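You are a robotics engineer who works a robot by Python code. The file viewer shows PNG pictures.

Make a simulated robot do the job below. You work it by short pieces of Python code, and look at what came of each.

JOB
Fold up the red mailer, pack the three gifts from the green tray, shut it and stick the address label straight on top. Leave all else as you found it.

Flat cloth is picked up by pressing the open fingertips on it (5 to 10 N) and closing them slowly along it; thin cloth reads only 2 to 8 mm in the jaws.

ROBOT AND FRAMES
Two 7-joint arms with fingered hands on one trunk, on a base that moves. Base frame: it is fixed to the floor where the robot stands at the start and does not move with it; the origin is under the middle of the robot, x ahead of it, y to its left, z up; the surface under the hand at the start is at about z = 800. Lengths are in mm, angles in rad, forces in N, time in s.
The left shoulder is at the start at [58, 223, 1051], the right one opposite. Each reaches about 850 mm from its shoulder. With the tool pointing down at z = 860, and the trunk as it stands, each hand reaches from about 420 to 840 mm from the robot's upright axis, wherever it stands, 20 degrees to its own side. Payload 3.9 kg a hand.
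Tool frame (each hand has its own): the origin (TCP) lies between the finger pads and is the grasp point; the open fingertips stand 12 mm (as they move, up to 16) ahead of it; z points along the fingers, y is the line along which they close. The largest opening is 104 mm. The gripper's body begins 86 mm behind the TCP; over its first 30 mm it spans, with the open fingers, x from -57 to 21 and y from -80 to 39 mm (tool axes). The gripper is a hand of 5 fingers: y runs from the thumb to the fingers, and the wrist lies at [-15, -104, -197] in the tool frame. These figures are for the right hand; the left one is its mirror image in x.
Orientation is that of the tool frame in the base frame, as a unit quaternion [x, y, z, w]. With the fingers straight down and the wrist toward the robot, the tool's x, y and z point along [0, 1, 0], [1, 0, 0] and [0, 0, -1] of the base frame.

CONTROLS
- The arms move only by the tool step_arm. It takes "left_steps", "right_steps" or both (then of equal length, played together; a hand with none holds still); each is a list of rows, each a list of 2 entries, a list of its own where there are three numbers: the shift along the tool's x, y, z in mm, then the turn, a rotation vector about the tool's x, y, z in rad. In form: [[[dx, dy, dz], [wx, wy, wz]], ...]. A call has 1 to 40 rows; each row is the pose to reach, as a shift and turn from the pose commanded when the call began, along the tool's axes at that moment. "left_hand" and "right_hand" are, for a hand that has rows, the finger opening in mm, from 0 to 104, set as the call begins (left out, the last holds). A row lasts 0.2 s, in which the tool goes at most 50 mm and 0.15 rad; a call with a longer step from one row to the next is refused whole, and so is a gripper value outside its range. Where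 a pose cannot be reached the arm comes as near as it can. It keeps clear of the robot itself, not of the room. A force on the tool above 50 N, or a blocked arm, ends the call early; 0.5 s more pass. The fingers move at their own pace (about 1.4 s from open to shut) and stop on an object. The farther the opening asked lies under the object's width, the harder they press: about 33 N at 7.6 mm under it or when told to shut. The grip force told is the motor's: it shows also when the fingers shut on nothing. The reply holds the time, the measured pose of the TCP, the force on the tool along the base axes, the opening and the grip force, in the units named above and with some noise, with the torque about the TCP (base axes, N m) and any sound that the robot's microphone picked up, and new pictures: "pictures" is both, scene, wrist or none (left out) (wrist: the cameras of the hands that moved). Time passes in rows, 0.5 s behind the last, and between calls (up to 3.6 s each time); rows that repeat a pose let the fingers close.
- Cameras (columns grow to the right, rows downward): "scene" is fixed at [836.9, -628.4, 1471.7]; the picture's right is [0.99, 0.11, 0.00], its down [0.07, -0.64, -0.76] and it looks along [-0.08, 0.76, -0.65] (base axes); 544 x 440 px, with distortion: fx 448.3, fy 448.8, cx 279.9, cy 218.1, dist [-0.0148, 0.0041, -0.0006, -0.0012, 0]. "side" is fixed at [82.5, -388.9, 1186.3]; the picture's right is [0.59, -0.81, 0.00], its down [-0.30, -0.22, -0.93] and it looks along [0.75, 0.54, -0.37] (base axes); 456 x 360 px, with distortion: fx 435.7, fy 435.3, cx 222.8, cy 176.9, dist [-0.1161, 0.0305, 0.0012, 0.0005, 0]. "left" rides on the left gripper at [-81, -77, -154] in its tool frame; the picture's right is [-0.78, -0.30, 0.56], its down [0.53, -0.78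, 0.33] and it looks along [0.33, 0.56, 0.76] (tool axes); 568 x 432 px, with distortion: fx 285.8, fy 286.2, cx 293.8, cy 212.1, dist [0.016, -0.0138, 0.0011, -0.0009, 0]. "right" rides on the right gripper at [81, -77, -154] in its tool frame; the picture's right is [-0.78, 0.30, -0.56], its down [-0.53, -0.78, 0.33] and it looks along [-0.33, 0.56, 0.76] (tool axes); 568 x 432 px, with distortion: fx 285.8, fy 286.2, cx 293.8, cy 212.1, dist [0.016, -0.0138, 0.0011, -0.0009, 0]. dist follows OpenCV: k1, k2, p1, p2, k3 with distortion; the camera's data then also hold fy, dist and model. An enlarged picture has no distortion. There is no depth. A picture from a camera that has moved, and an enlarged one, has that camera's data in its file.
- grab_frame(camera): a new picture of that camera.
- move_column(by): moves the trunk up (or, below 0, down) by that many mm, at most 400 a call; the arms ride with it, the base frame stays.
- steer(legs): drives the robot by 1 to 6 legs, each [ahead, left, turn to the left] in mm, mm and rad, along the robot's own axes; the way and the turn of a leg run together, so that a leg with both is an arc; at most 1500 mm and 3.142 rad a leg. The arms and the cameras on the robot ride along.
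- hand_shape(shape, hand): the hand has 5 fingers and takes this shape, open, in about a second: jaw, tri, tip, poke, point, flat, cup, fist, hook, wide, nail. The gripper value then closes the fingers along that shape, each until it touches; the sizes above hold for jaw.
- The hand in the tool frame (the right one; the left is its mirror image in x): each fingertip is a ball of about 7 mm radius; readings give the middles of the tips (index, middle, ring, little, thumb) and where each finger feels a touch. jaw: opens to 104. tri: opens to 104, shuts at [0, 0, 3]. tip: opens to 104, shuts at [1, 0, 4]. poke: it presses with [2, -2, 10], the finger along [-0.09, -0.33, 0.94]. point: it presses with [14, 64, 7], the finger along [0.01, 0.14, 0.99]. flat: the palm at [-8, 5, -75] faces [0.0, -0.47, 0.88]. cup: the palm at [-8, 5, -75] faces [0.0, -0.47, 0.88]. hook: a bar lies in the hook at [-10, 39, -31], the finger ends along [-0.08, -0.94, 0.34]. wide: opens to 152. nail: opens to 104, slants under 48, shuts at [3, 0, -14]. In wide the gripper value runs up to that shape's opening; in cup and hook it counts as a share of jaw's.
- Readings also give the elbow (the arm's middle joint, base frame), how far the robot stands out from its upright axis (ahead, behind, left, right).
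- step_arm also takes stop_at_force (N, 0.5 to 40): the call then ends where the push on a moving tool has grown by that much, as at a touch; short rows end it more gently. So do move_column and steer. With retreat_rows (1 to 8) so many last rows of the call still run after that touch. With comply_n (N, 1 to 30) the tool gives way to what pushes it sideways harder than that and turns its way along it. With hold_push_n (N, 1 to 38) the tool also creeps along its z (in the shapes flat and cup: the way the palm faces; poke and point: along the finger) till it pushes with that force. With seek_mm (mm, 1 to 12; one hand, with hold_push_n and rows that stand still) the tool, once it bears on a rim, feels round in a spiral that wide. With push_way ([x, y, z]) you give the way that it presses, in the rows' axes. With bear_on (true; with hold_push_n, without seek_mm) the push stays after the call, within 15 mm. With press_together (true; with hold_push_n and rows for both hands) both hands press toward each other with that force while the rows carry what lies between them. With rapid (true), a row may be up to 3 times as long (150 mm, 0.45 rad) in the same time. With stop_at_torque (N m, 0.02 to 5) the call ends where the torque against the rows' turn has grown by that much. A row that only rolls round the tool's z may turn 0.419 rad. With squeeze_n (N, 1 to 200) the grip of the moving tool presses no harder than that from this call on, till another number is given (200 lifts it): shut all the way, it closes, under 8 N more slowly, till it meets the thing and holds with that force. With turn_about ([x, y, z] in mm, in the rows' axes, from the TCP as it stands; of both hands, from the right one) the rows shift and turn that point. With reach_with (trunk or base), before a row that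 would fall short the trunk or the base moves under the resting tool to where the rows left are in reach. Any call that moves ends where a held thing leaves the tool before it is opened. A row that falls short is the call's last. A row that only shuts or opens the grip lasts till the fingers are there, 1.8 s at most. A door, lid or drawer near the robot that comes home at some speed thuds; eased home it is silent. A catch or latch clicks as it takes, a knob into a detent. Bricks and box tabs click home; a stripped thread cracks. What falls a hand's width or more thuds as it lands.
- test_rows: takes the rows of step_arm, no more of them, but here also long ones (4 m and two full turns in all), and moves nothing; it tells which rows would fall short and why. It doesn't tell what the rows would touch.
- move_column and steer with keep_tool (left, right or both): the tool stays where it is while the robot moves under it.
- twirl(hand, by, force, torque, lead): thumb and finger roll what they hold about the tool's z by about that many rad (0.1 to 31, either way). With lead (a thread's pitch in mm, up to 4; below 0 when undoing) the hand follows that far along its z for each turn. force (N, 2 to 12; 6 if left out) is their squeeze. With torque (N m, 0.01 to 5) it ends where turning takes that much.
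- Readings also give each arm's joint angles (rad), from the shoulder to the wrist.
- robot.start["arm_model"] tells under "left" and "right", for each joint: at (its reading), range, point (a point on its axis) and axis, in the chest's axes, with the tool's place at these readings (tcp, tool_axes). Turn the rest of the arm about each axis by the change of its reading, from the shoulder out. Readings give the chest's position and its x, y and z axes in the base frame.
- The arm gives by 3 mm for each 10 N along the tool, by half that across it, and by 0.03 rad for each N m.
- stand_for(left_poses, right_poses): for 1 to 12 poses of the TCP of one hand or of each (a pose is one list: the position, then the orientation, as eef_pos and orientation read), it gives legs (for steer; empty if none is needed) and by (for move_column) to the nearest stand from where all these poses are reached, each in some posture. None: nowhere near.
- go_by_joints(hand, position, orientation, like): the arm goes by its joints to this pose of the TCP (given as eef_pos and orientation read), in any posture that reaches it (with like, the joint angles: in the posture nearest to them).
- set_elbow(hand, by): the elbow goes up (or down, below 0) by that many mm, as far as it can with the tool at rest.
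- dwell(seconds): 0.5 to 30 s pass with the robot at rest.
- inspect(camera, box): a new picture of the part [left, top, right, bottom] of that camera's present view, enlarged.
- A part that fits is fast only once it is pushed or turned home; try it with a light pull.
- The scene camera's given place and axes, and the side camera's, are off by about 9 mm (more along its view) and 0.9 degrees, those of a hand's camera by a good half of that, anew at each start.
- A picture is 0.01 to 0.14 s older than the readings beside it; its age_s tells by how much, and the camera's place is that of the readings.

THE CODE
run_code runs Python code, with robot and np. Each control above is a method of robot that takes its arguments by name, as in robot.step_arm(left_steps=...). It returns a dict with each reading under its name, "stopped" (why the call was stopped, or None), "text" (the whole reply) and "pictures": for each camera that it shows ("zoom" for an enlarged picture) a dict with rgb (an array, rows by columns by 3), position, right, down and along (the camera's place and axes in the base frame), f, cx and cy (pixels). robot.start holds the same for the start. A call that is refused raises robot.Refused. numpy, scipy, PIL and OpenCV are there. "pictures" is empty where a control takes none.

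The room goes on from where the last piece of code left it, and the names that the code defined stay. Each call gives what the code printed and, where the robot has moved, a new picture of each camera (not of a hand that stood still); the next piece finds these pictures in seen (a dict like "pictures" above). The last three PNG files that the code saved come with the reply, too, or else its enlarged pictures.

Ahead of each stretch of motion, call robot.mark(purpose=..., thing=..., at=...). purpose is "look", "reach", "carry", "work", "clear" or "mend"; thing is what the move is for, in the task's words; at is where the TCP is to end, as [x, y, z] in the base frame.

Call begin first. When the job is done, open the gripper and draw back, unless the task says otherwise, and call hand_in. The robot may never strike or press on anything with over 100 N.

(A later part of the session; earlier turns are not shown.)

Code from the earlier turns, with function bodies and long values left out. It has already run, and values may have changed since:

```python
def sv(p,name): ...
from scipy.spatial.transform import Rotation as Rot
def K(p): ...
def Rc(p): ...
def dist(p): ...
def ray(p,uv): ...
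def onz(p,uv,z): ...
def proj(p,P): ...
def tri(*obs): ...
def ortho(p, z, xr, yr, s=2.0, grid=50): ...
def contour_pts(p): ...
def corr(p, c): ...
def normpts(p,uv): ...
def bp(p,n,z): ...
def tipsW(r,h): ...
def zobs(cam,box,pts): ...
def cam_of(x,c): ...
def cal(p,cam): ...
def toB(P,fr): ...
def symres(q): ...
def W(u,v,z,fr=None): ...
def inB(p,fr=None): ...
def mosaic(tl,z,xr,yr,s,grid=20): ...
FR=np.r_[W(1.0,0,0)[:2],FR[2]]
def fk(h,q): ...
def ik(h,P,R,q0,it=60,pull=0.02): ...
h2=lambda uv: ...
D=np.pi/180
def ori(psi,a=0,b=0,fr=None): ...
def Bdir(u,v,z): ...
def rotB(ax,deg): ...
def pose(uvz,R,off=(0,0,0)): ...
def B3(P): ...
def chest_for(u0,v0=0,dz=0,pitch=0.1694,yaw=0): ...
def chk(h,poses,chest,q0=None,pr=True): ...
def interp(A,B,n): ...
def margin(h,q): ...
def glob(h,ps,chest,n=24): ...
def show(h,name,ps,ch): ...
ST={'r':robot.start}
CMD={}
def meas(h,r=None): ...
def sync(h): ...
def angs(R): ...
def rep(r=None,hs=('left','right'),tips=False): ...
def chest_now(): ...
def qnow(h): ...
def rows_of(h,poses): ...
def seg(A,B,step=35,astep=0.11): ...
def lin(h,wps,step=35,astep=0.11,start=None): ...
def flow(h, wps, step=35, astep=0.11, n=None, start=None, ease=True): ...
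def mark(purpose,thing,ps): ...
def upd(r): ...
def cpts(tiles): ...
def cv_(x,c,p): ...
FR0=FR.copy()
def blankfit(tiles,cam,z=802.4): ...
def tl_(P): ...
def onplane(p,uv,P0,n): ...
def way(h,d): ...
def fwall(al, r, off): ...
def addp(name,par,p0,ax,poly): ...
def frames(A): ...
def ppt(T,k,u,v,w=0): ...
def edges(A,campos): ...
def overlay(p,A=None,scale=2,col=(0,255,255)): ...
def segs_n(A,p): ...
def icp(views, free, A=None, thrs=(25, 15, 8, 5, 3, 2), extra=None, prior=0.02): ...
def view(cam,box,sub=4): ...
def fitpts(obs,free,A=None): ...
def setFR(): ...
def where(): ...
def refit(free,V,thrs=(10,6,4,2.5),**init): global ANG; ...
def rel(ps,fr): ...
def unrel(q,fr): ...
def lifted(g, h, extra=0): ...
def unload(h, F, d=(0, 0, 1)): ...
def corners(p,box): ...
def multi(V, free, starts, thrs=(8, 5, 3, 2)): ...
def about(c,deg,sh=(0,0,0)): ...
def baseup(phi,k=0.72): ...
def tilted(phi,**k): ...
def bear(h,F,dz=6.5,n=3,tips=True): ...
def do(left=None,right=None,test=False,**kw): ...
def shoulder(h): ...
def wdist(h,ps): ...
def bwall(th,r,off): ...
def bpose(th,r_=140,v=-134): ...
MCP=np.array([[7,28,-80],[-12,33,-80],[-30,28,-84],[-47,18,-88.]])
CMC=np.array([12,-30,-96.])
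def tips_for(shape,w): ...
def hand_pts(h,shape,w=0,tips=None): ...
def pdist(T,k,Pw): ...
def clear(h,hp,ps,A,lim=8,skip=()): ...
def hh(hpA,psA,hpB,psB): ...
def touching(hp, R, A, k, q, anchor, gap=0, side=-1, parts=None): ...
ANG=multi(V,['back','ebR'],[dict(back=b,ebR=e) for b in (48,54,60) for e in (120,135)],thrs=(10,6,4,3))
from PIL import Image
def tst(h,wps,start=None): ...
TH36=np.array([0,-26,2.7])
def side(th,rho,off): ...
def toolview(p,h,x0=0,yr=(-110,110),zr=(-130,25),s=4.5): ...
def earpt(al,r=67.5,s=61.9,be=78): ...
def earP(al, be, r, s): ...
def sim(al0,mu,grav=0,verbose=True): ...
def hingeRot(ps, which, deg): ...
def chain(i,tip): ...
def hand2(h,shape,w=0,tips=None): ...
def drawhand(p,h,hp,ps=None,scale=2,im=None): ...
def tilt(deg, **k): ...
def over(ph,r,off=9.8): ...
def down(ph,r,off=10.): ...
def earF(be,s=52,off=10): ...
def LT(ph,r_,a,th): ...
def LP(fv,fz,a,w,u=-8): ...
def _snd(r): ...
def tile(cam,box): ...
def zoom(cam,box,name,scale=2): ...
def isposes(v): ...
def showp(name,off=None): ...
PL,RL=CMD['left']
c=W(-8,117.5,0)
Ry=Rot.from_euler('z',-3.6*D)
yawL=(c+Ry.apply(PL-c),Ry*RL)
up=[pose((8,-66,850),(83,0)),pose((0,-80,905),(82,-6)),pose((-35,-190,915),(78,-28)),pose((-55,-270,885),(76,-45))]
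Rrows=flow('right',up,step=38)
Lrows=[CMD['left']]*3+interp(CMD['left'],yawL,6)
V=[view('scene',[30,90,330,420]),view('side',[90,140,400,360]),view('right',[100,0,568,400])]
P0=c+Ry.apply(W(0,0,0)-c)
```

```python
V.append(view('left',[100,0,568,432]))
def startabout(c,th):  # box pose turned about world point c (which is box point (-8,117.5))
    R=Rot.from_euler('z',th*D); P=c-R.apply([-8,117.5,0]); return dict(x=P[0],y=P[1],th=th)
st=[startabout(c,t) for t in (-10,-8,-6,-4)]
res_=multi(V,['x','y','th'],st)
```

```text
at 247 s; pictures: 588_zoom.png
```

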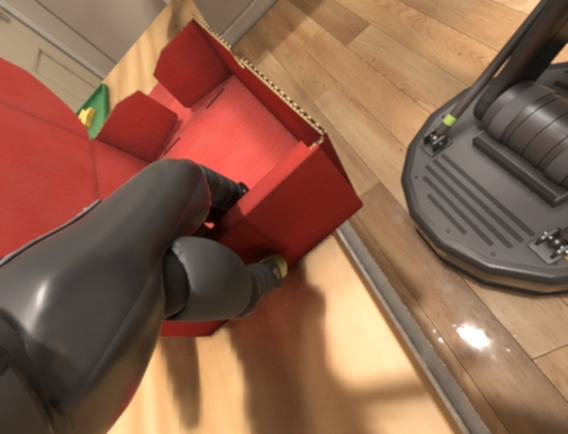

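```python
V=[view('scene',[30,90,330,420]),view('side',[90,40,400,360]),view('right',[100,0,568,400]),view('left',[100,0,568,432])]
A=multi(V,['x','y','th'],[startabout(c,t) for t in (-10,-8,-6,-4,-2)])
refit(['x','y','th'],V,thrs=(5,3,2.5),x=A['x'],y=A['y'],th=A['th'])
for i,n in ((0,'a_1.png'),(1,'a_2.png'),(2,'a_3.png')): Image.fromarray(overlay(V[i][0])).save(n)
rep(tips=True)
```

```text
fit: {'x': 576.3, 'y': -4.6, 'th': -8.4} pts [100, 227, 157, 180] rms 1.34
blank in start frame [-80.7  34.1] turn 6.5
l t 244.2 tcp [ -7.3 131.4 828.7] ang [-100.6    0.4   -0.2] F [-0.3 -0.2 -0.2] w 14.9 g 31.9 q [0.76, 0.83, -0.87, 1.8, 1.57, -1.3, -0.95]
   tips [[-16.7, 110.3, 825.5], [-0.3, 108.8, 825.0], [17.2, 108.6, 830.9], [27.7, 85.3, 839.2], [-9.4, 127.3, 828.6]]
r t 244.2 tcp [ -83.6 -269.1  884.7] ang [ 71.9 -44.8  -0.4] F [0.2 0.2 0.5] w 96.8 g 0.0 q [0.32, 1.28, -0.73, 1.71, 2.86, -1.0, -1.94]
   tips [[-75.7, -225.7, 923.7], [-59.2, -231.7, 921.8], [-45.9, -241.1, 921.4], [-36.4, -260.8, 927.8], [-96.3, -307.3, 842.1]]
   > left_touch: [[-5.6, 18.4, 2.3], [11.4, 17.3, 2.6], [26.8, 13.3, -1.8], -, [-1.4, 8.4, -0.2]]
at 249 s; pictures: a_1.png, a_2.png, a_3.png
```

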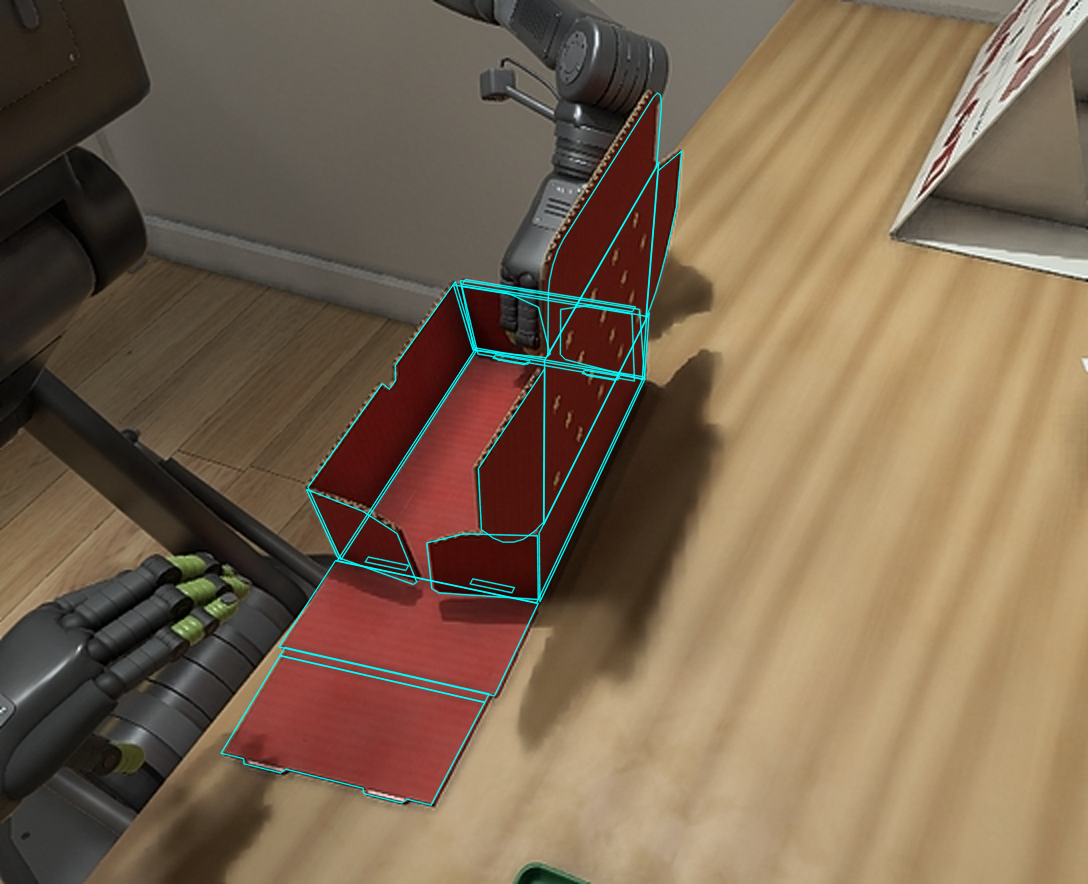

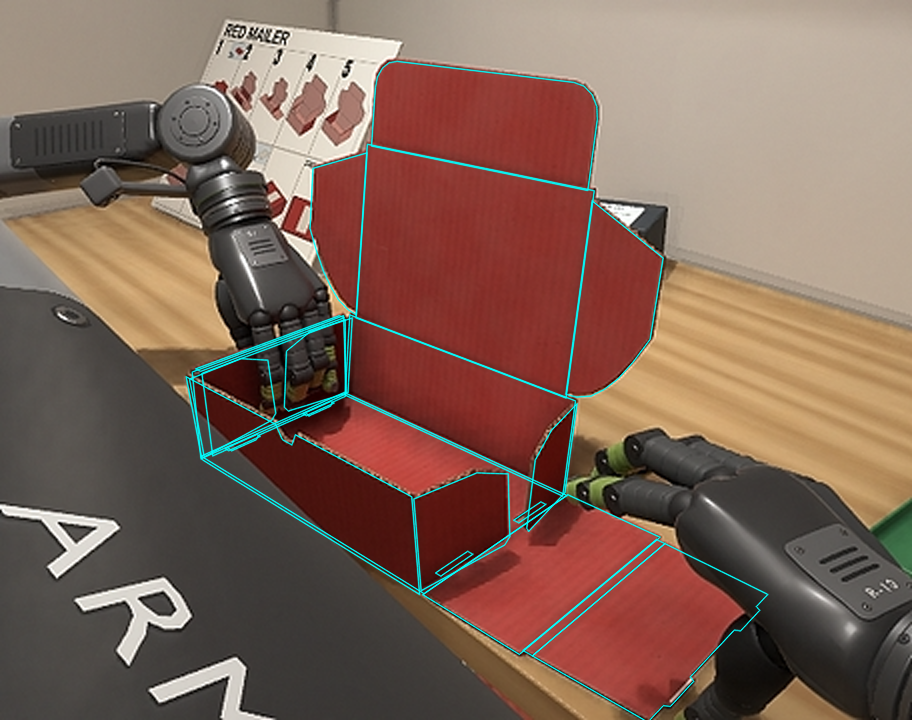

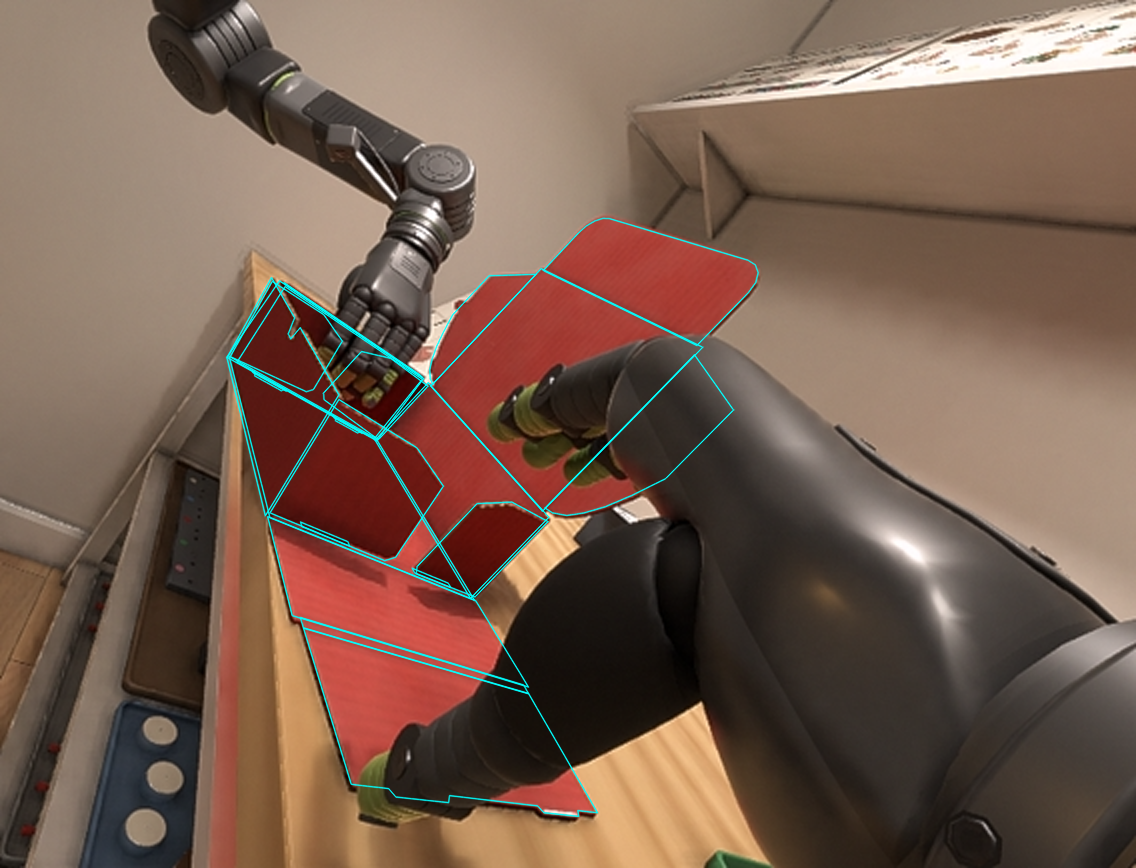

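```python
PL,RL=CMD['left']; c=W(-8,117.5,0); Ry=Rot.from_euler('z',-7.8*D); sh=Rot.from_euler('z',FR0[2]).apply([-3,0,0])
yawL=(c+Ry.apply(PL-c)+sh,Ry*RL)
P0=c+Ry.apply(W(0,0,0)-c)+sh
FRs=FR.copy(); ANGs=dict(ANG)
ANG.update(x=P0[0],y=P0[1],th=ANG['th']-7.8); setFR(); where()
def TP(u,v,z,psi,a): return pose((u,v,z),(psi,a),TH36)
pre=TP(-68,-322,779,74,-61)
Rrows=flow('right',[TP(-72,-335,820,75,-54),pre],step=25,astep=0.08)
Lrows=flow('left',[yawL],n=len(Rrows))
for ps in Rrows: print(np.round(B3(ps[0])),angs(ps[1]),wdist('right',ps),clear('right',hand2('right','jaw',50),ps,ANG,lim=20))
for ps in [TP(-62,-290,777,71,-61),TP(-56,-258,777,68,-61)]: print(np.round(B3(ps[0])),angs(ps[1]),wdist('right',ps),clear('right',hand2('right','jaw',36),ps,ANG,lim=20))
do(left=Lrows,right=Rrows,test=True)
```

```text
blank in start frame [-99.6  32.2] turn -1.3
[ -34. -282.  883.] [ 79.3 -45.9  -0. ] 448 []
[ -48. -299.  875.] [ 78.3 -47.9  -0.1] 453 []
[ -61. -314.  864.] [ 77.  -50.3  -0.1] 463 []
[ -69. -322.  845.] [ 75.2 -53.6  -0. ] 478 []
[ -68. -320.  824.] [ 74.5 -57.6  -0. ] 499 []
[ -66. -315.  809.] [ 74.1 -60.1  -0. ] 513 []
[ -65. -312.  803.] [ 74. -61.   0.] 518 []
[ -59. -280.  801.] [ 71. -61.   0.] 501 ['innR-middle 11(-43,-268,in)', 'table-ring 17']
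[ -52. -249.  801.] [ 68. -61.   0.] 483 ['innR-thumb 1(-69,-281,out)', 'table-middle 14']
7 rows: every row is in reach
left fingertips at the last pose, as now bent (base frame): [[572.0, 108.0, 825.0], [589.0, 103.0, 826.0], [605.0, 98.0, 831.0], [609.0, 72.0, 839.0], [585.0, 123.0, 829.0]]
right fingertips at the last pose, as now bent (base frame): [[417.0, -258.0, 852.0], [433.0, -266.0, 852.0], [445.0, -277.0, 855.0], [448.0, -301.0, 863.0], [392.0, -311.0, 750.0]]
at 251 s; pictures: scene, side
```

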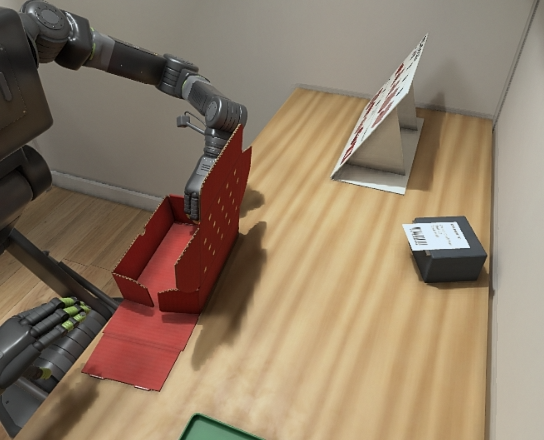

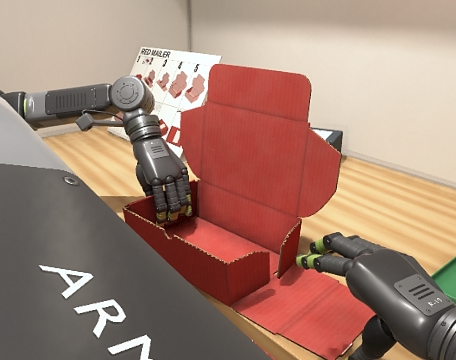

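```python
def mir(p): return (-p[0],p[1])
liftR=[TP(-56,-258,777,68,-61),TP(-55,-257,795,69,-60),TP(-48,-253,820,74,-57),TP(-36,-245,846,80,-53),TP(-24,-229,880,86,-49),TP(-14,-205,906,89,-44),TP(-10,-178,924,90,-39),TP(-10,-147,934,90,-32),TP(-10,-124,935,90,-27)]
overR=[TP(-10,*mir(over(ph,r)),90,a) for ph,r,a in ((15,55,-23),(30,52,-20),(45,49,-16),(60,47,-12),(75,46,-7),(90,46,-3))]
downR=[TP(-10,*mir(down(ph,r)),90,a) for ph,r,a in ((105,46,3),(120,47,8),(130,47,12))]
def RP(fv,fz,a,w,u=-8,psi=90): return pose((u,fv,fz),(psi,a),(-2.5,w/2+7.3,4))
hand_=[RP(*mir(down(130,55)),34,10),RP(*mir(down(135,55)),30,60),RP(*mir(down(145,55)),1,60),pose((-8,-118,829),(90,0))]
chainR=Rrows[-1:]+liftR+overR+downR+hand_
print(robot.test_rows(right_steps=rows_of('right',chainR))['text'])
mark('carry','red mailer: turn it so the right flap overhangs',yawL)
r=do(left=Lrows,right=Rrows,right_hand=36,quiet=True); rep(tips=True)
V=[view('scene',[30,90,330,420]),view('side',[90,40,400,360]),view('right',[100,0,568,400]),view('left',[100,0,568,432])]
A=multi(V,['x','y','th'],[startabout(c+sh,t) for t in (-18,-16,-14,-12)])
refit(['x','y','th'],V,thrs=(5,3,2.5),x=A['x'],y=A['y'],th=A['th'])
for i,n in ((0,'a_1.png'),(1,'a_2.png'),(2,'a_3.png')): Image.fromarray(overlay(V[i][0])).save(n)
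```

```text
every row is in reach
right fingertips at the last pose, as now bent (base frame): [[527.0, -60.0, 825.0], [543.0, -64.0, 824.0], [560.0, -67.0, 828.0], [573.0, -74.0, 848.0], [499.0, -174.0, 827.0]]
l t 255.3 tcp [ -7.3 131.5 829.2] ang [-100.5    0.3   -0.3] F [-0.6 -0.8  0.9] w 14.1 g 32.2 q [0.79, 0.8, -0.89, 1.75, 1.61, -1.37, -1.08]
   tips [[-16.4, 108.8, 824.7], [-0.2, 110.7, 825.8], [16.2, 111.7, 831.5], [27.9, 85.5, 839.7], [-9.9, 128.0, 829.0]]
r t 255.3 tcp [ -63.1 -316.6  802.2] ang [ 74.3 -60.8  -0.7] F [-1.   0.2  0.1] w 36.7 g 0.0 q [-0.12, 0.85, -0.17, 1.34, 2.68, -1.41, -2.05]
   tips [[-65.2, -299.5, 822.2], [-47.9, -303.8, 822.6], [-32.3, -312.2, 825.2], [-21.7, -325.0, 832.6], [-65.6, -326.3, 778.3]]
   > left_touch: [[-6.9, 19.4, 3.5], [8.5, 15.2, 2.9], [25.2, 9.8, -3.1], -, [-1.1, 8.0, 0.1]]
   > left joints allow a turn about the tool's z of: [2.443, -2.269]
   > right joints allow a turn about the tool's z of: [4.014, -1.571]
fit: {'x': 570.5, 'y': -3.8, 'th': -9.8} pts [115, 235, 75, 169] rms 1.30
blank in start frame [-86.5  33.4] turn 5.1
at 255 s; pictures: scene, right, left, side, a_1.png, a_2.png, a_3.png
```

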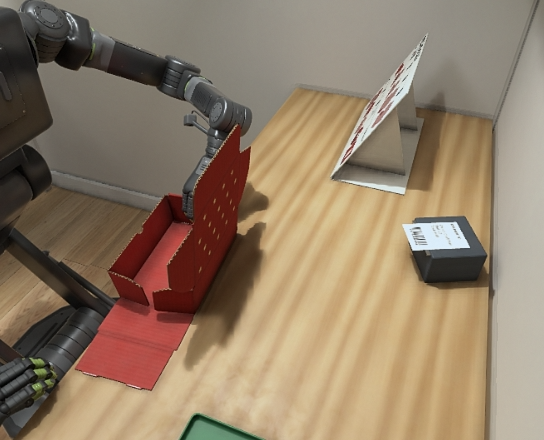

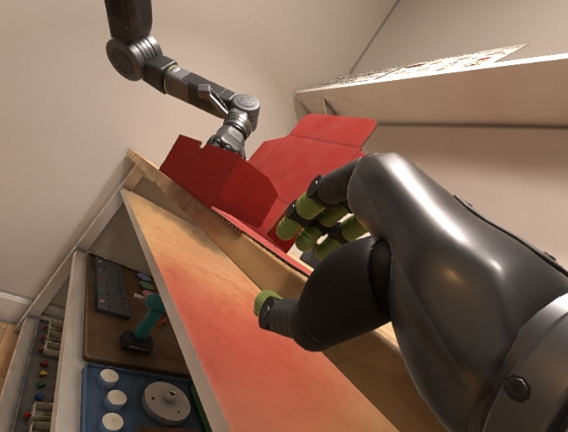

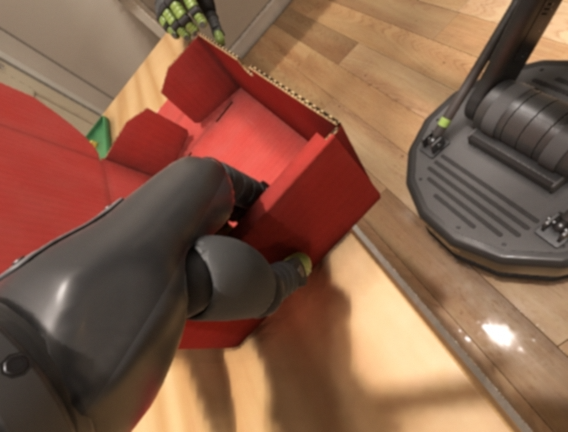

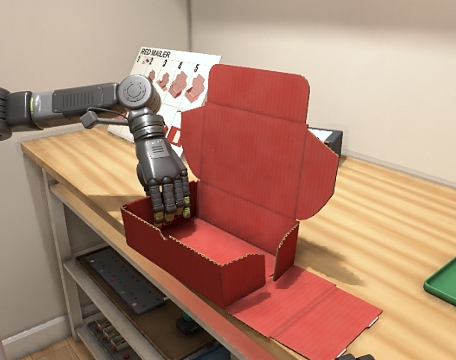

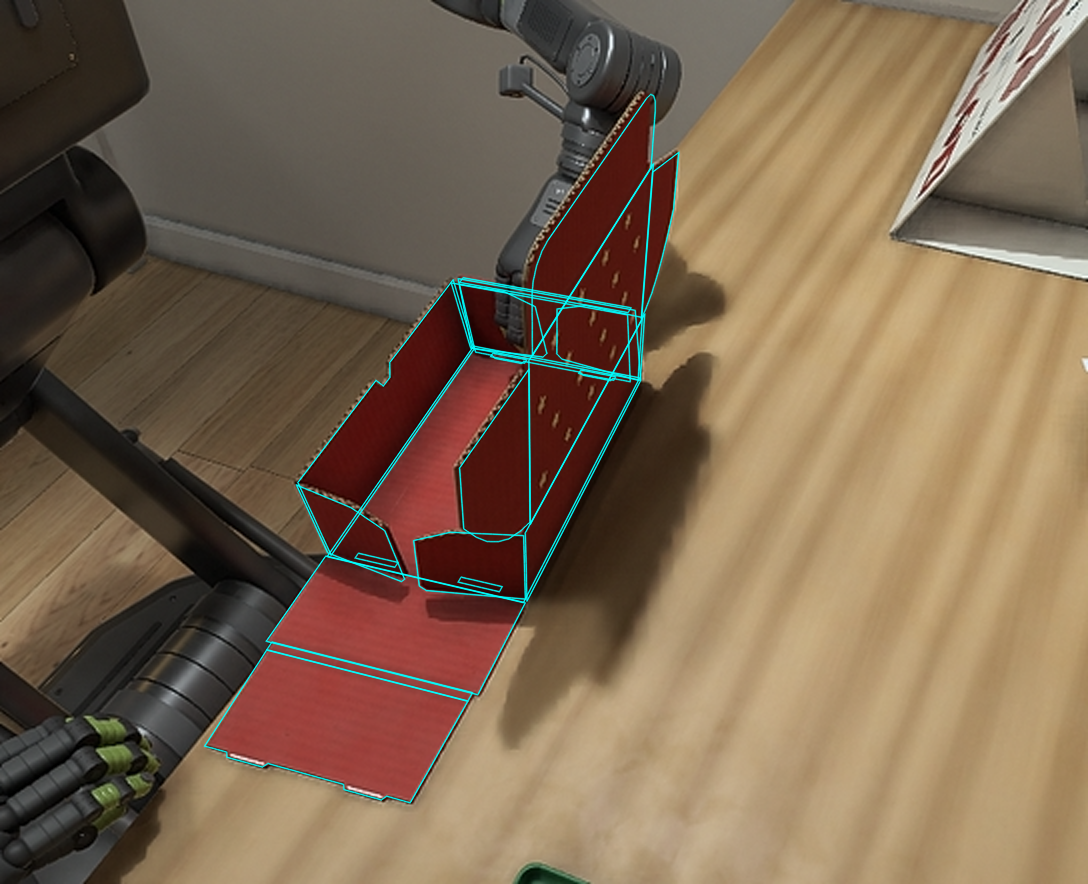

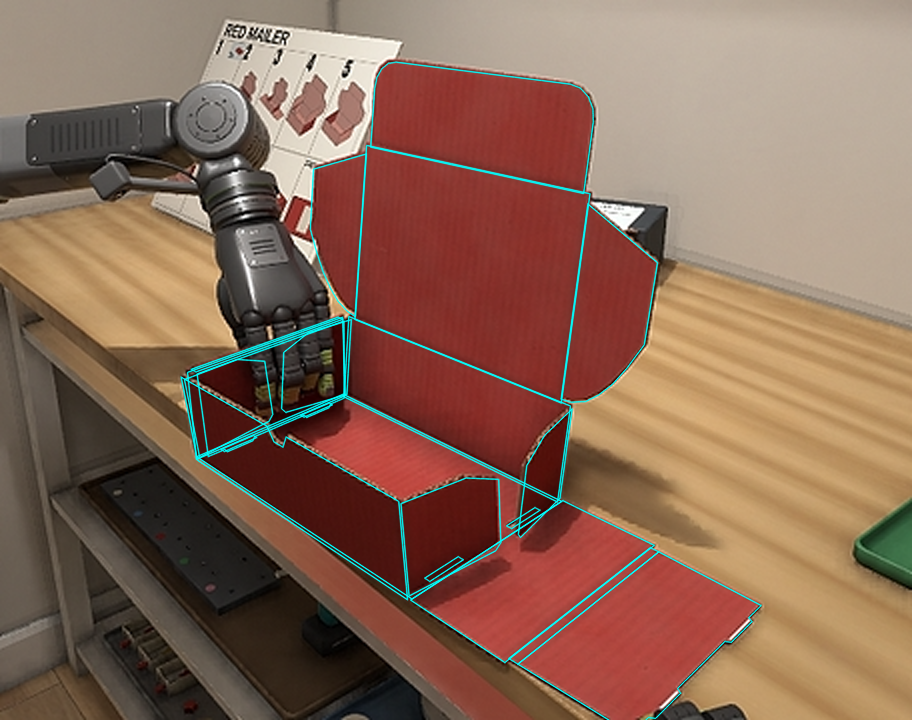

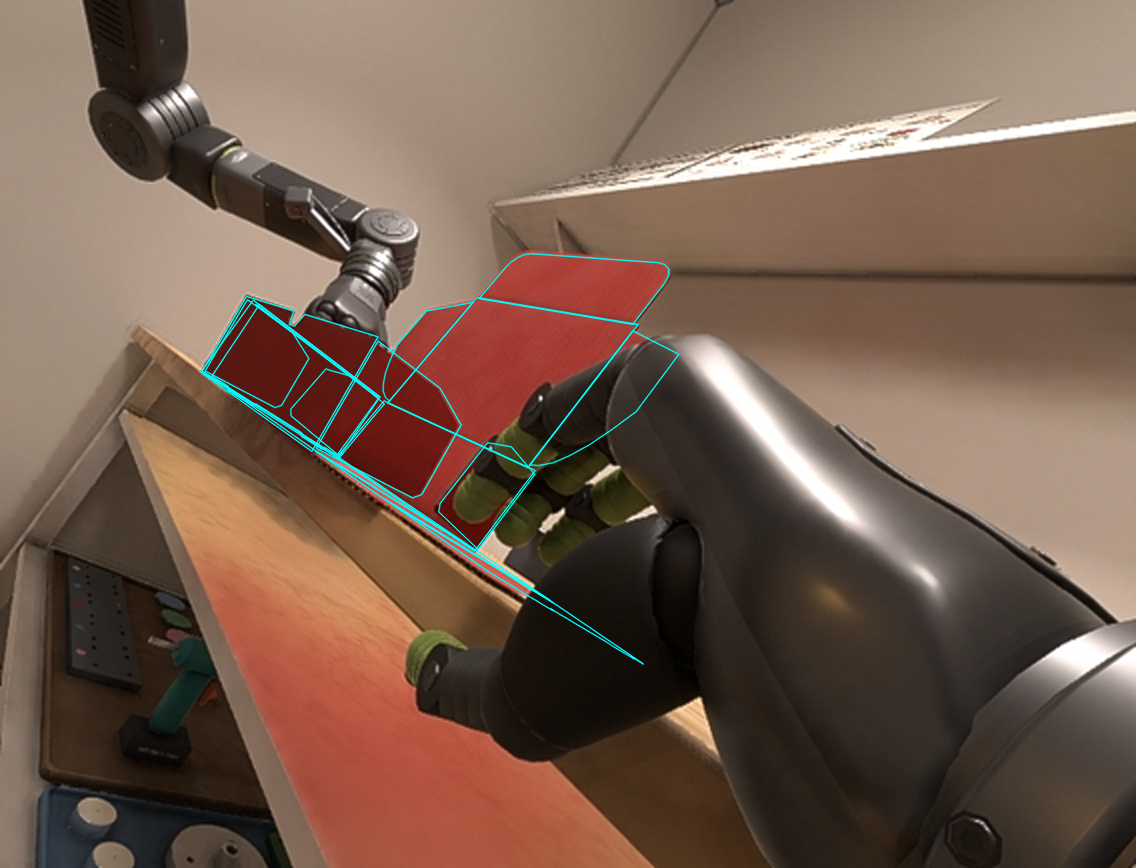

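```python
tR=np.array(ST['r']['right_fingertips']); hpR=hand2('right','jaw',tips=tR); print(tR)
def rollH(ps,deg,off):  # roll about the horizontal heading of the hand
    ax=ps[1].apply([0,0,1]); ax[2]=0; ax/=np.linalg.norm(ax); Rr=Rot.from_rotvec(ax*deg*D); c_=ps[0]+ps[1].apply(off)
    return (c_+Rr.apply(ps[0]-c_),Rr*ps[1])
for psi,a,ro in ((57,-61,0),(57,-61,10),(57,-58,10),(52,-58,10)):
    ps=rollH(TP(-90,-260,767,psi,a),ro,TH36)
    tp=ps[0]+ps[1].apply(tR); dz=tp[:4,2].min()-809.7; ps=(ps[0]-[0,0,dz],ps[1]); tp=ps[0]+ps[1].apply(tR)
    print(psi,a,ro,angs(ps[1]),np.round(B3(tp),1).tolist(),'thumb FR0',np.round(toB(tp[4],FR0),1),wdist('right',ps),clear('right',hpR,ps,ANG,lim=8))
    Pw=ps[0]+ps[1].apply(hpR[0]); q=toB(Pw,FR0); low=Pw[:,2]-hpR[1]<800; print('    gap to table front',np.round((-141-q[low,0]-hpR[1][low]).min(),1))
```

```text
[[  6.7  25.2   4. ]
 [-11.1  25.8   4.5]
 [-28.4  26.2   0.1]
 [-42.2  28.1 -11.6]
 [ -0.2 -25.8   2.9]]
57 -61 0 [ 57. -61.   0.] [[-81.5, -234.6, 809.7], [-66.2, -243.7, 810.0], [-53.6, -256.2, 812.5], [-47.1, -271.5, 819.8], [-89.7, -259.9, 765.6]] thumb FR0 [-152.7 -233.4] 490 ['innR-middle 0(-66,-243,in)', 'table-index 2']
    gap to table front 3.5
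57 -61 10 [ 39.6 -59.5  20. ] [[-75.0, -238.8, 813.1], [-59.8, -247.8, 810.3], [-47.2, -260.4, 809.7], [-39.8, -276.3, 814.5], [-89.7, -259.9, 768.5]] thumb FR0 [-152.7 -233.4] 493 ['innR-ring 0(-47,-260,in)', 'table-ring 2']
    gap to table front 3.5
57 -58 10 [ 41.5 -56.6  18.4] [[-73.9, -236.8, 812.9], [-58.8, -245.7, 810.1], [-46.0, -258.2, 809.7], [-38.4, -273.8, 815.0], [-89.7, -259.9, 769.7]] thumb FR0 [-152.7 -233.4] 484 ['innR-ring 0(-46,-258,in)', 'table-ring 2']
    gap to table front 3.5
52 -58 10 [ 36.5 -56.6  18.4] [[-72.0, -238.3, 812.9], [-57.7, -248.5, 810.1], [-46.0, -262.0, 809.7], [-39.8, -278.3, 815.0], [-89.7, -259.9, 769.7]] thumb FR0 [-152.7 -233.5] 473 ['innR-ring 0(-46,-262,in)', 'table-ring 2']
    gap to table front 3.5
at 255 s; pictures: none, as the robot has not moved
```

```python
ps=rollH(TP(-92,-256,770,57,-61),10,TH36)
mark('mend','red mailer: draw the right flap over the table edge',ps)
rows=flow('right',[rollH(TP(-96,-280,779,62,-61),6,TH36),ps],step=18,astep=0.06)
for q in rows: print(np.round(B3(q[0])),clear('right',hpR,q,ANG,lim=5))
r=do(right=rows,quiet=True); rep(hs=['right'],tips=True)
c=W(-8,117.5,0)
def yawabout(ps,c,deg): Ry=Rot.from_euler('z',deg*D); return (c+Ry.apply(ps[0]-c),Ry*ps[1])
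drag=[ps]*2+[yawabout(ps,c,-6.1*f) for f in (.08,.24,.44,.64,.82,.95,1)]
r=do(right=drag,hold_push_n=3,push_way=way('right',(0,0,-1)),quiet=True); rep(tips=True)
V=[view('scene',[30,90,330,420]),view('side',[90,40,400,360]),view('right',[100,0,568,400]),view('left',[100,0,568,432])]
A=multi(V,['x','y','th'],[startabout(c,t) for t in (-16,-14,-12,-10)])
refit(['x','y','th'],V,thrs=(5,3,2.5),x=A['x'],y=A['y'],th=A['th'])
for i,n in ((0,'a_1.png'),(1,'a_2.png')): Image.fromarray(overlay(V[i][0])).save(n)
```

```text
[-108. -298.  803.] []
[ -99. -288.  803.] []
[ -92. -278.  803.] []
[ -88. -268.  803.] []
[ -84. -259.  799.] []
[ -83. -252.  795.] ['innR-ring 4(-49,-258,in)']
[ -83. -250.  794.] ['innR-ring 2(-49,-256,in)', 'table-ring 4']
r t 257.8 tcp [ -83.4 -253.9  793.2] ang [ 39.4 -59.4  19.8] F [ 0.6  0.2 -0.6] w 36.7 g 0.0 q [-0.21, 0.59, 0.02, 1.51, 2.46, -1.17, -1.78]
   tips [[-77.4, -239.1, 814.1], [-62.3, -248.1, 811.4], [-49.7, -260.8, 810.8], [-42.4, -276.7, 815.7], [-92.2, -260.1, 769.6]]
   > left_touch: [[-7.8, 19.0, 3.3], [9.3, 15.2, 3.1], [24.6, 9.9, -2.4], -, [-1.1, 7.9, 0.1]]
   > right joints allow a turn about the tool's z of: [1.745, -1.92]
l t 259.9 tcp [ -6.  132.  828.7] ang [-107.1    0.3   -0.2] F [-0.2  0.7  0.5] w 14.2 g 32.1 q [0.79, 0.8, -0.89, 1.75, 1.61, -1.37, -1.08]
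   tips [[-17.9, 112.7, 826.3], [-2.5, 109.5, 826.1], [14.4, 108.3, 830.2], [23.6, 82.2, 839.2], [-8.6, 128.6, 827.4]]
r t 259.9 tcp [-122.  -244.4  789.6] ang [ 34.6 -60.   18.8] F [ 1.6 -0.1  4.6] w 36.8 g 0.1 q [-0.4, 0.51, 0.11, 1.65, 2.45, -1.1, -1.85]
   tips [[-114.8, -230.1, 810.6], [-101.4, -240.3, 808.5], [-90.2, -253.6, 807.4], [-83.8, -271.1, 812.6], [-131.0, -249.7, 765.8]]
   > left_touch: [[-6.4, 18.1, 3.0], [8.6, 15.0, 2.9], [25.8, 12.2, -1.8], -, [0.3, 7.8, 0.1]]
   > right_touch: [-, [-12.8, 21.2, 7.9], [-28.9, 21.5, 3.1], -, -]
   > right joints allow a turn about the tool's z of: [1.92, -1.92]
fit: {'x': 555.3, 'y': -0.4, 'th': -17.0} pts [81, 234, 122, 196] rms 1.36
blank in start frame [-102.1   32.8] turn -2.0
at 260 s; pictures: scene, right, side, a_1.png, a_2.png
```

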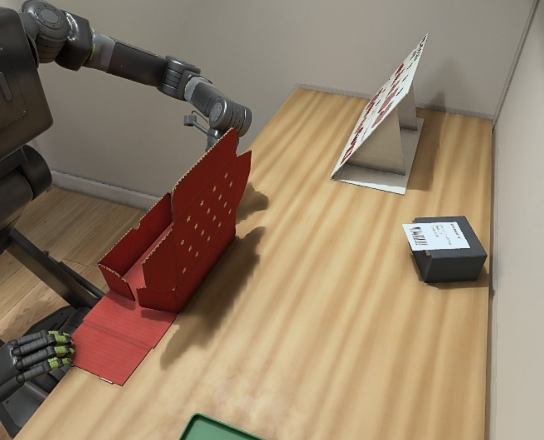

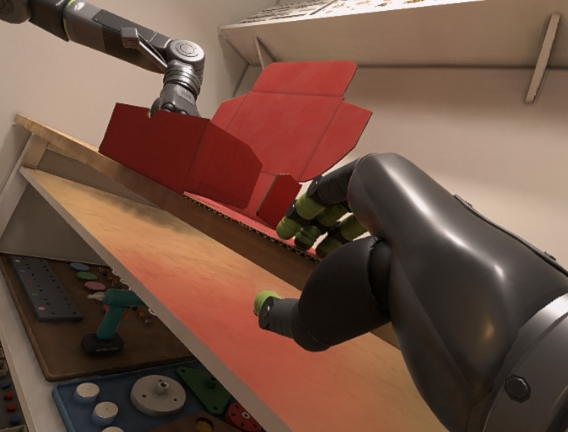

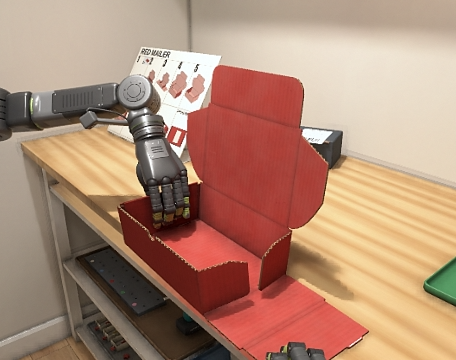

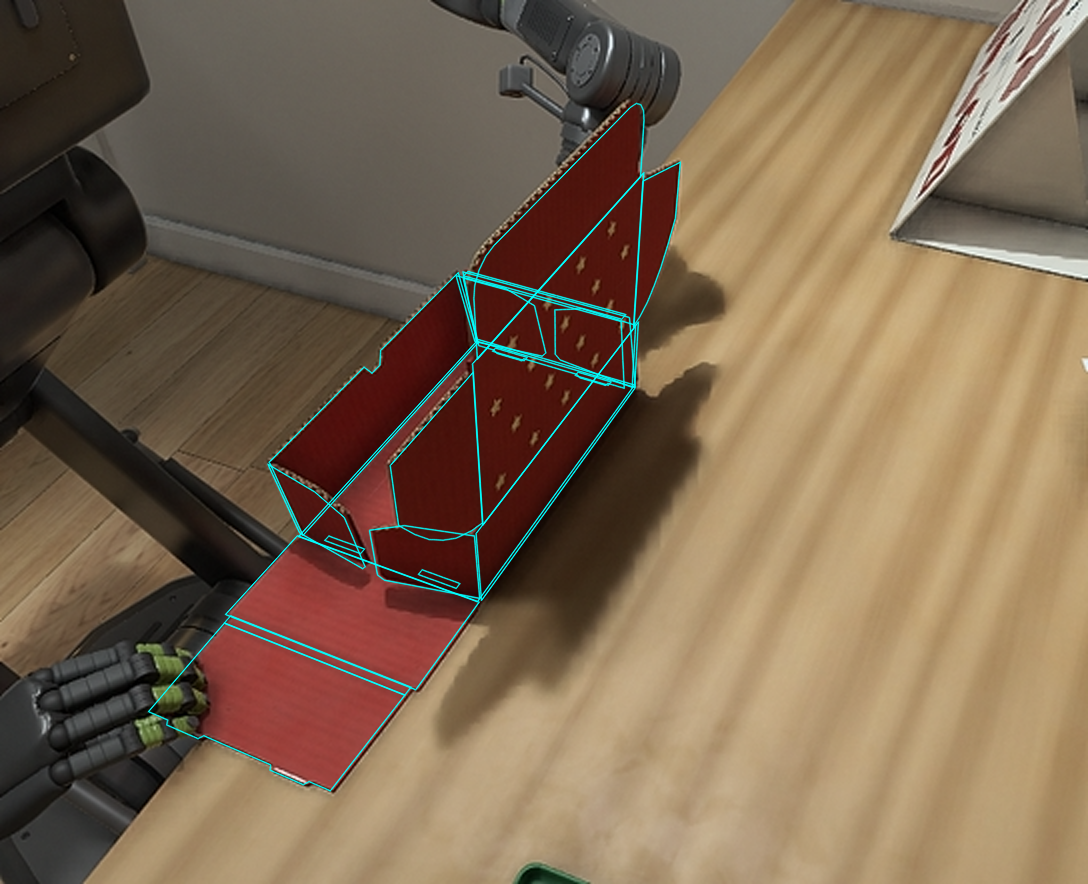

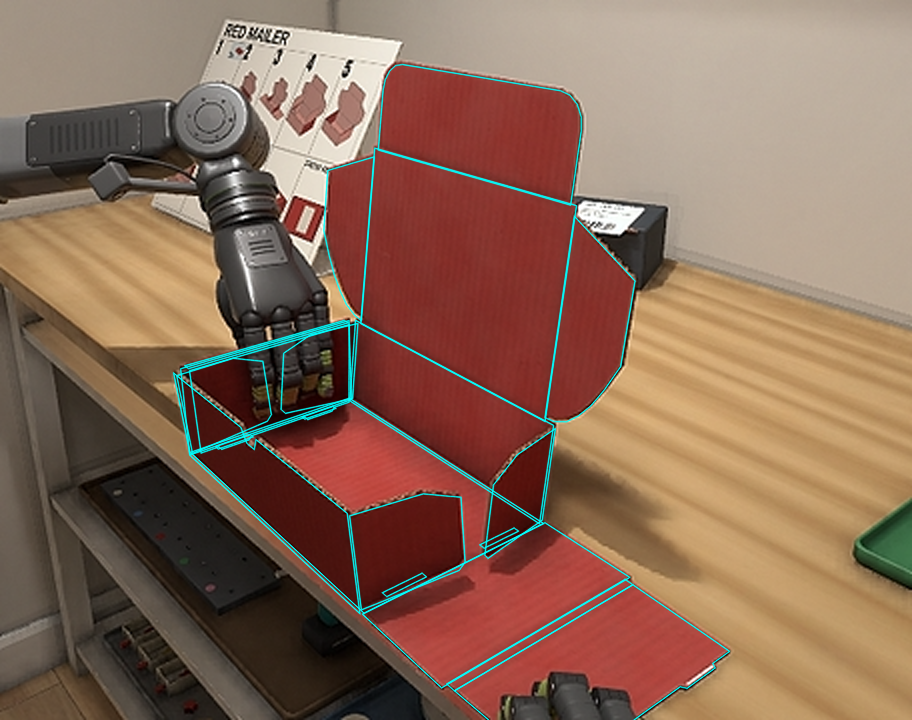

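```python
rep(hs=['right'],tips=True)
under=TP(-52,-257,778,68,-61)
cur=CMD['right']; up=(cur[0]+[0,0,11],cur[1])
rows=flow('right',[up,under],step=14,astep=0.05)
for q in rows: print(np.round(B3(q[0])),clear('right',hpR,q,ANG,lim=8))
mark('reach','right side flap',under)
r=do(right=rows,quiet=True); rep(hs=['right'],tips=True)
w=72
pinL=pose((0,121-w/2-7.3,812.5),(-92,6),(2.5,w/2+7.3,4))
print(np.round(B3(pinL[0])),clear('left',hand2('left','jaw',w),pinL,ANG,lim=12))
mark('reach','red mailer base: hold it down',pinL)
rows=[CMD['left']]*2+flow('left',[pinL],n=6)
r=do(left=rows,left_hand=w,quiet=True); rep(hs=['left'],tips=True)
z3=zoom('side',[120,160,220,240],'a_3.png')
```

```text
r t 259.9 tcp [ -75.2 -256.4  789.6] ang [ 41.7 -60.   18.8] F [1.6 0.1 4.6] w 36.8 g 0.1 q [-0.4, 0.51, 0.11, 1.65, 2.45, -1.1, -1.85]
   tips [[-69.9, -241.4, 810.6], [-55.3, -249.8, 808.5], [-42.5, -261.7, 807.4], [-34.0, -278.2, 812.6], [-83.5, -262.9, 765.8]]
   > left_touch: [[-6.4, 18.1, 3.0], [8.6, 15.0, 2.9], [25.8, 12.2, -1.8], -, [0.3, 7.8, 0.1]]
   > right_touch: [-, [-12.8, 21.2, 7.9], [-28.9, 21.5, 3.1], -, -]
   > right joints allow a turn about the tool's z of: [1.92, -1.92]
[ -75. -256.  796.] ['innR-ring 4(-41,-262,in)']
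[ -75. -256.  801.] []
[ -73. -256.  801.] []
[ -69. -254.  802.] []
[ -64. -253.  802.] ['innR-thumb 5(-80,-279,out)']
[ -57. -250.  802.] ['innR-thumb 2(-74,-282,out)']
[ -51. -248.  802.] ['innR-thumb 0(-68,-281,out)']
[ -48. -248.  802.] ['innR-thumb -0(-65,-280,out)']
r t 262.0 tcp [ -48.5 -246.6  802.9] ang [ 67.1 -61.1   0.9] F [ 1.   0.2 -0.1] w 35.7 g 0.1 q [-0.21, 0.57, 0.04, 1.56, 2.39, -1.24, -1.88]
   tips [[-48.6, -229.6, 823.1], [-32.4, -236.2, 823.0], [-19.9, -245.1, 825.0], [-7.9, -259.4, 832.8], [-52.2, -255.8, 778.9]]
   > left_touch: [[-6.8, 18.0, 3.1], [9.1, 15.2, 3.0], [25.8, 11.9, -2.0], -, [0.1, 8.4, 0.6]]
   > right joints allow a turn about the tool's z of: [1.92, -1.745]
[ -1. 120. 821.] ['base-middle 3(8,77,in)', 'table-middle 5']
l t 265.3 tcp [-1.000e-01  1.203e+02  8.195e+02] ang [-92.1   6.1  -0.1] F [-0.6  0.1  1.1] w 71.9 g 0.0 q [0.81, 0.78, -0.93, 1.8, 1.45, -1.34, -0.86]
   tips [[-7.3, 77.6, 811.2], [9.9, 77.3, 810.5], [26.1, 75.9, 814.5], [40.8, 71.5, 828.5], [1.3, 163.6, 821.1]]
   > left joints allow a turn about the tool's z of: [2.618, -2.094]
at 265 s; pictures: scene, right, left, side, a_3.png
```

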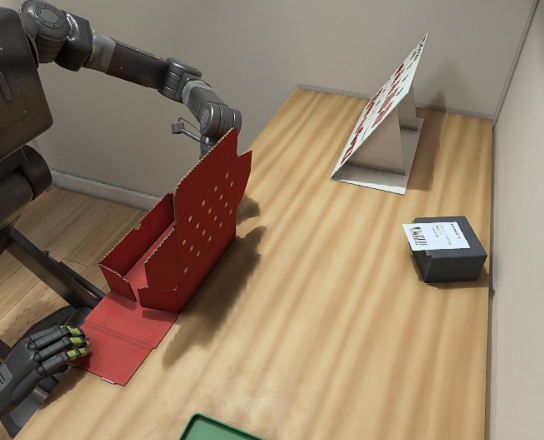

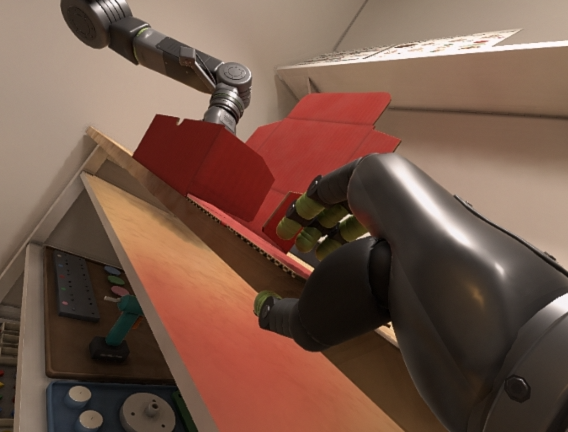

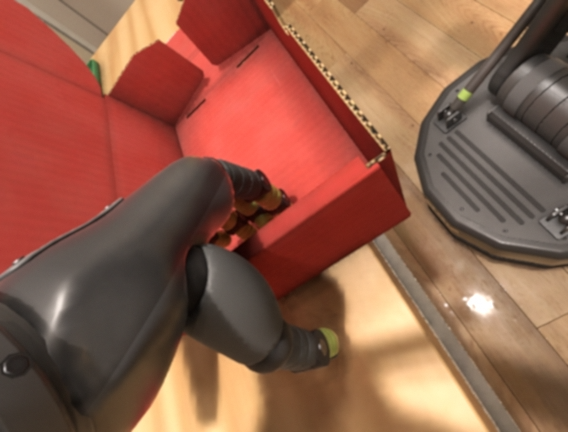

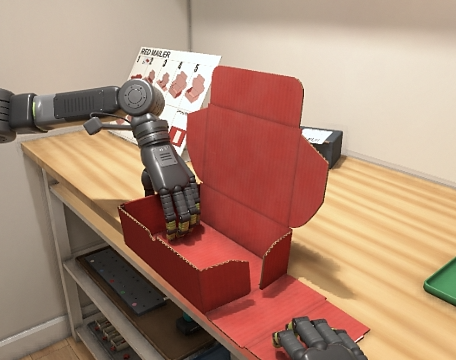

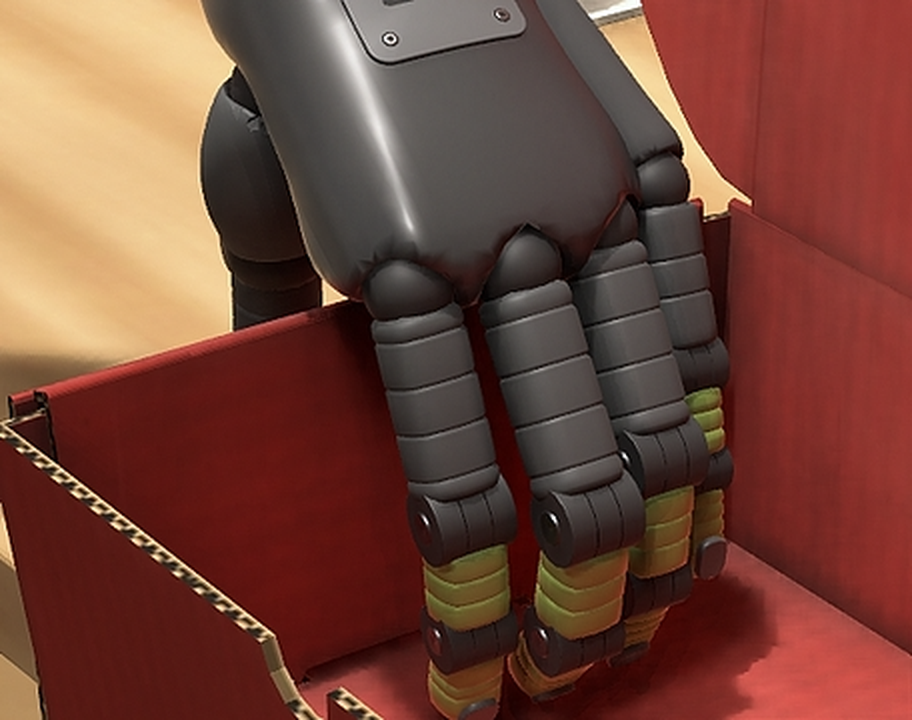

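```python
mark('work','red mailer base: hold it down',pinL)
bear('left',18,dz=6.5,n=3)
def TPs(th,rho,u,psi,a): v,z=side(th,rho,9.8); return TP(u,-v,z,psi,a)
lift1=[TP(-52,-256,795,70,-60),TPs(14,132,-47,74,-57),TPs(28,131,-38,79,-54),TPs(45,131,-26,85,-49)]
rows=flow('right',lift1,step=16,astep=0.05)
A=dict(ANG)
for q in rows:
    th_=B3(q[0]+q[1].apply(TH36)); ang=np.degrees(np.arctan2(th_[2]-801.3,-th_[1]-120.7))+4.3; A['outR']=max(ang,0)
    print(np.round(th_),round(ang),clear('right',hpR,q,A,lim=6))
mark('work','right side wall: fold up',rows[-1])
r=do(right=rows,quiet=True); rep(tips=False)
z1=zoom('scene',[30,200,260,420],'a_1.png'); z3=zoom('side',[170,180,400,360],'a_3.png')
```

```text
l t 267.1 tcp [-2.000e-01  1.196e+02  8.175e+02] ang [-92.2   4.4   0.3] F [-1.7  5.1 20.7] w 72.6 g 0.1 q [0.79, 0.78, -0.92, 1.78, 1.47, -1.31, -0.89]
   tips [[-8.5, 78.4, 809.5], [9.3, 77.4, 810.5], [26.0, 75.0, 814.0], [40.0, 71.4, 827.9], [1.3, 163.0, 817.7]]
   > left_mean force: [-0.07, 3.63, 19.84]
   > left_still pressing with: 18
   > left_touch: [[-9.8, 46.2, 11.7], [7.9, 42.9, 11.5], -, -, -]
   > right_mean force: [0.22, 0.0, 0.18]
   > left joints allow a turn about the tool's z of: [2.618, -2.618]
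[ -52. -257.  785.] -2 ['innR-thumb -6(-62,-275,out)']
[ -52. -256.  800.] 4 ['innR-thumb -11(-61,-274,in)']
[ -49. -253.  814.] 10 ['innR-thumb -9(-58,-274,out)']
[ -46. -250.  828.] 16 ['innR-thumb -8(-54,-274,out)']
[ -42. -246.  841.] 22 ['innR-thumb -7(-51,-280,out)']
[ -38. -241.  854.] 28 ['innR-thumb -5(-46,-280,out)']
[ -34. -235.  866.] 34 ['innR-thumb -2(-41,-281,out)']
[ -30. -228.  877.] 39 ['innR-thumb -0(-35,-275,out)']
[ -27. -223.  884.] 43 ['innR-thumb 0(-26,-251,out)']
[ -26. -220.  887.] 45 ['innR-thumb 0(-25,-251,out)']
l t 270.4 tcp [-2.000e-01  1.191e+02  8.172e+02] ang [-92.2   4.5   0.4] F [-1.9  3.3 17.8] w 70.9 g 0.0 q [0.79, 0.78, -0.92, 1.79, 1.46, -1.31, -0.89]
r t 270.4 tcp [ -23.  -203.5  907.1] ang [ 84.1 -49.1   0.5] F [-0.9 -0.2 -0.3] w 34.7 g 0.0 q [0.11, 0.81, -0.18, 1.79, 2.27, -1.17, -1.43]
   > left_still pressing with: 18
   > left_touch: [[-10.3, 45.9, 11.1], [7.4, 42.2, 11.9], -, -, -]
   > right_touch: [-, -, -, -, [1.2, -18.9, 5.3]]
   > right joints allow a turn about the tool's z of: [1.047, -2.269]
at 270 s; pictures: scene, right, side, a_1.png, a_3.png
```

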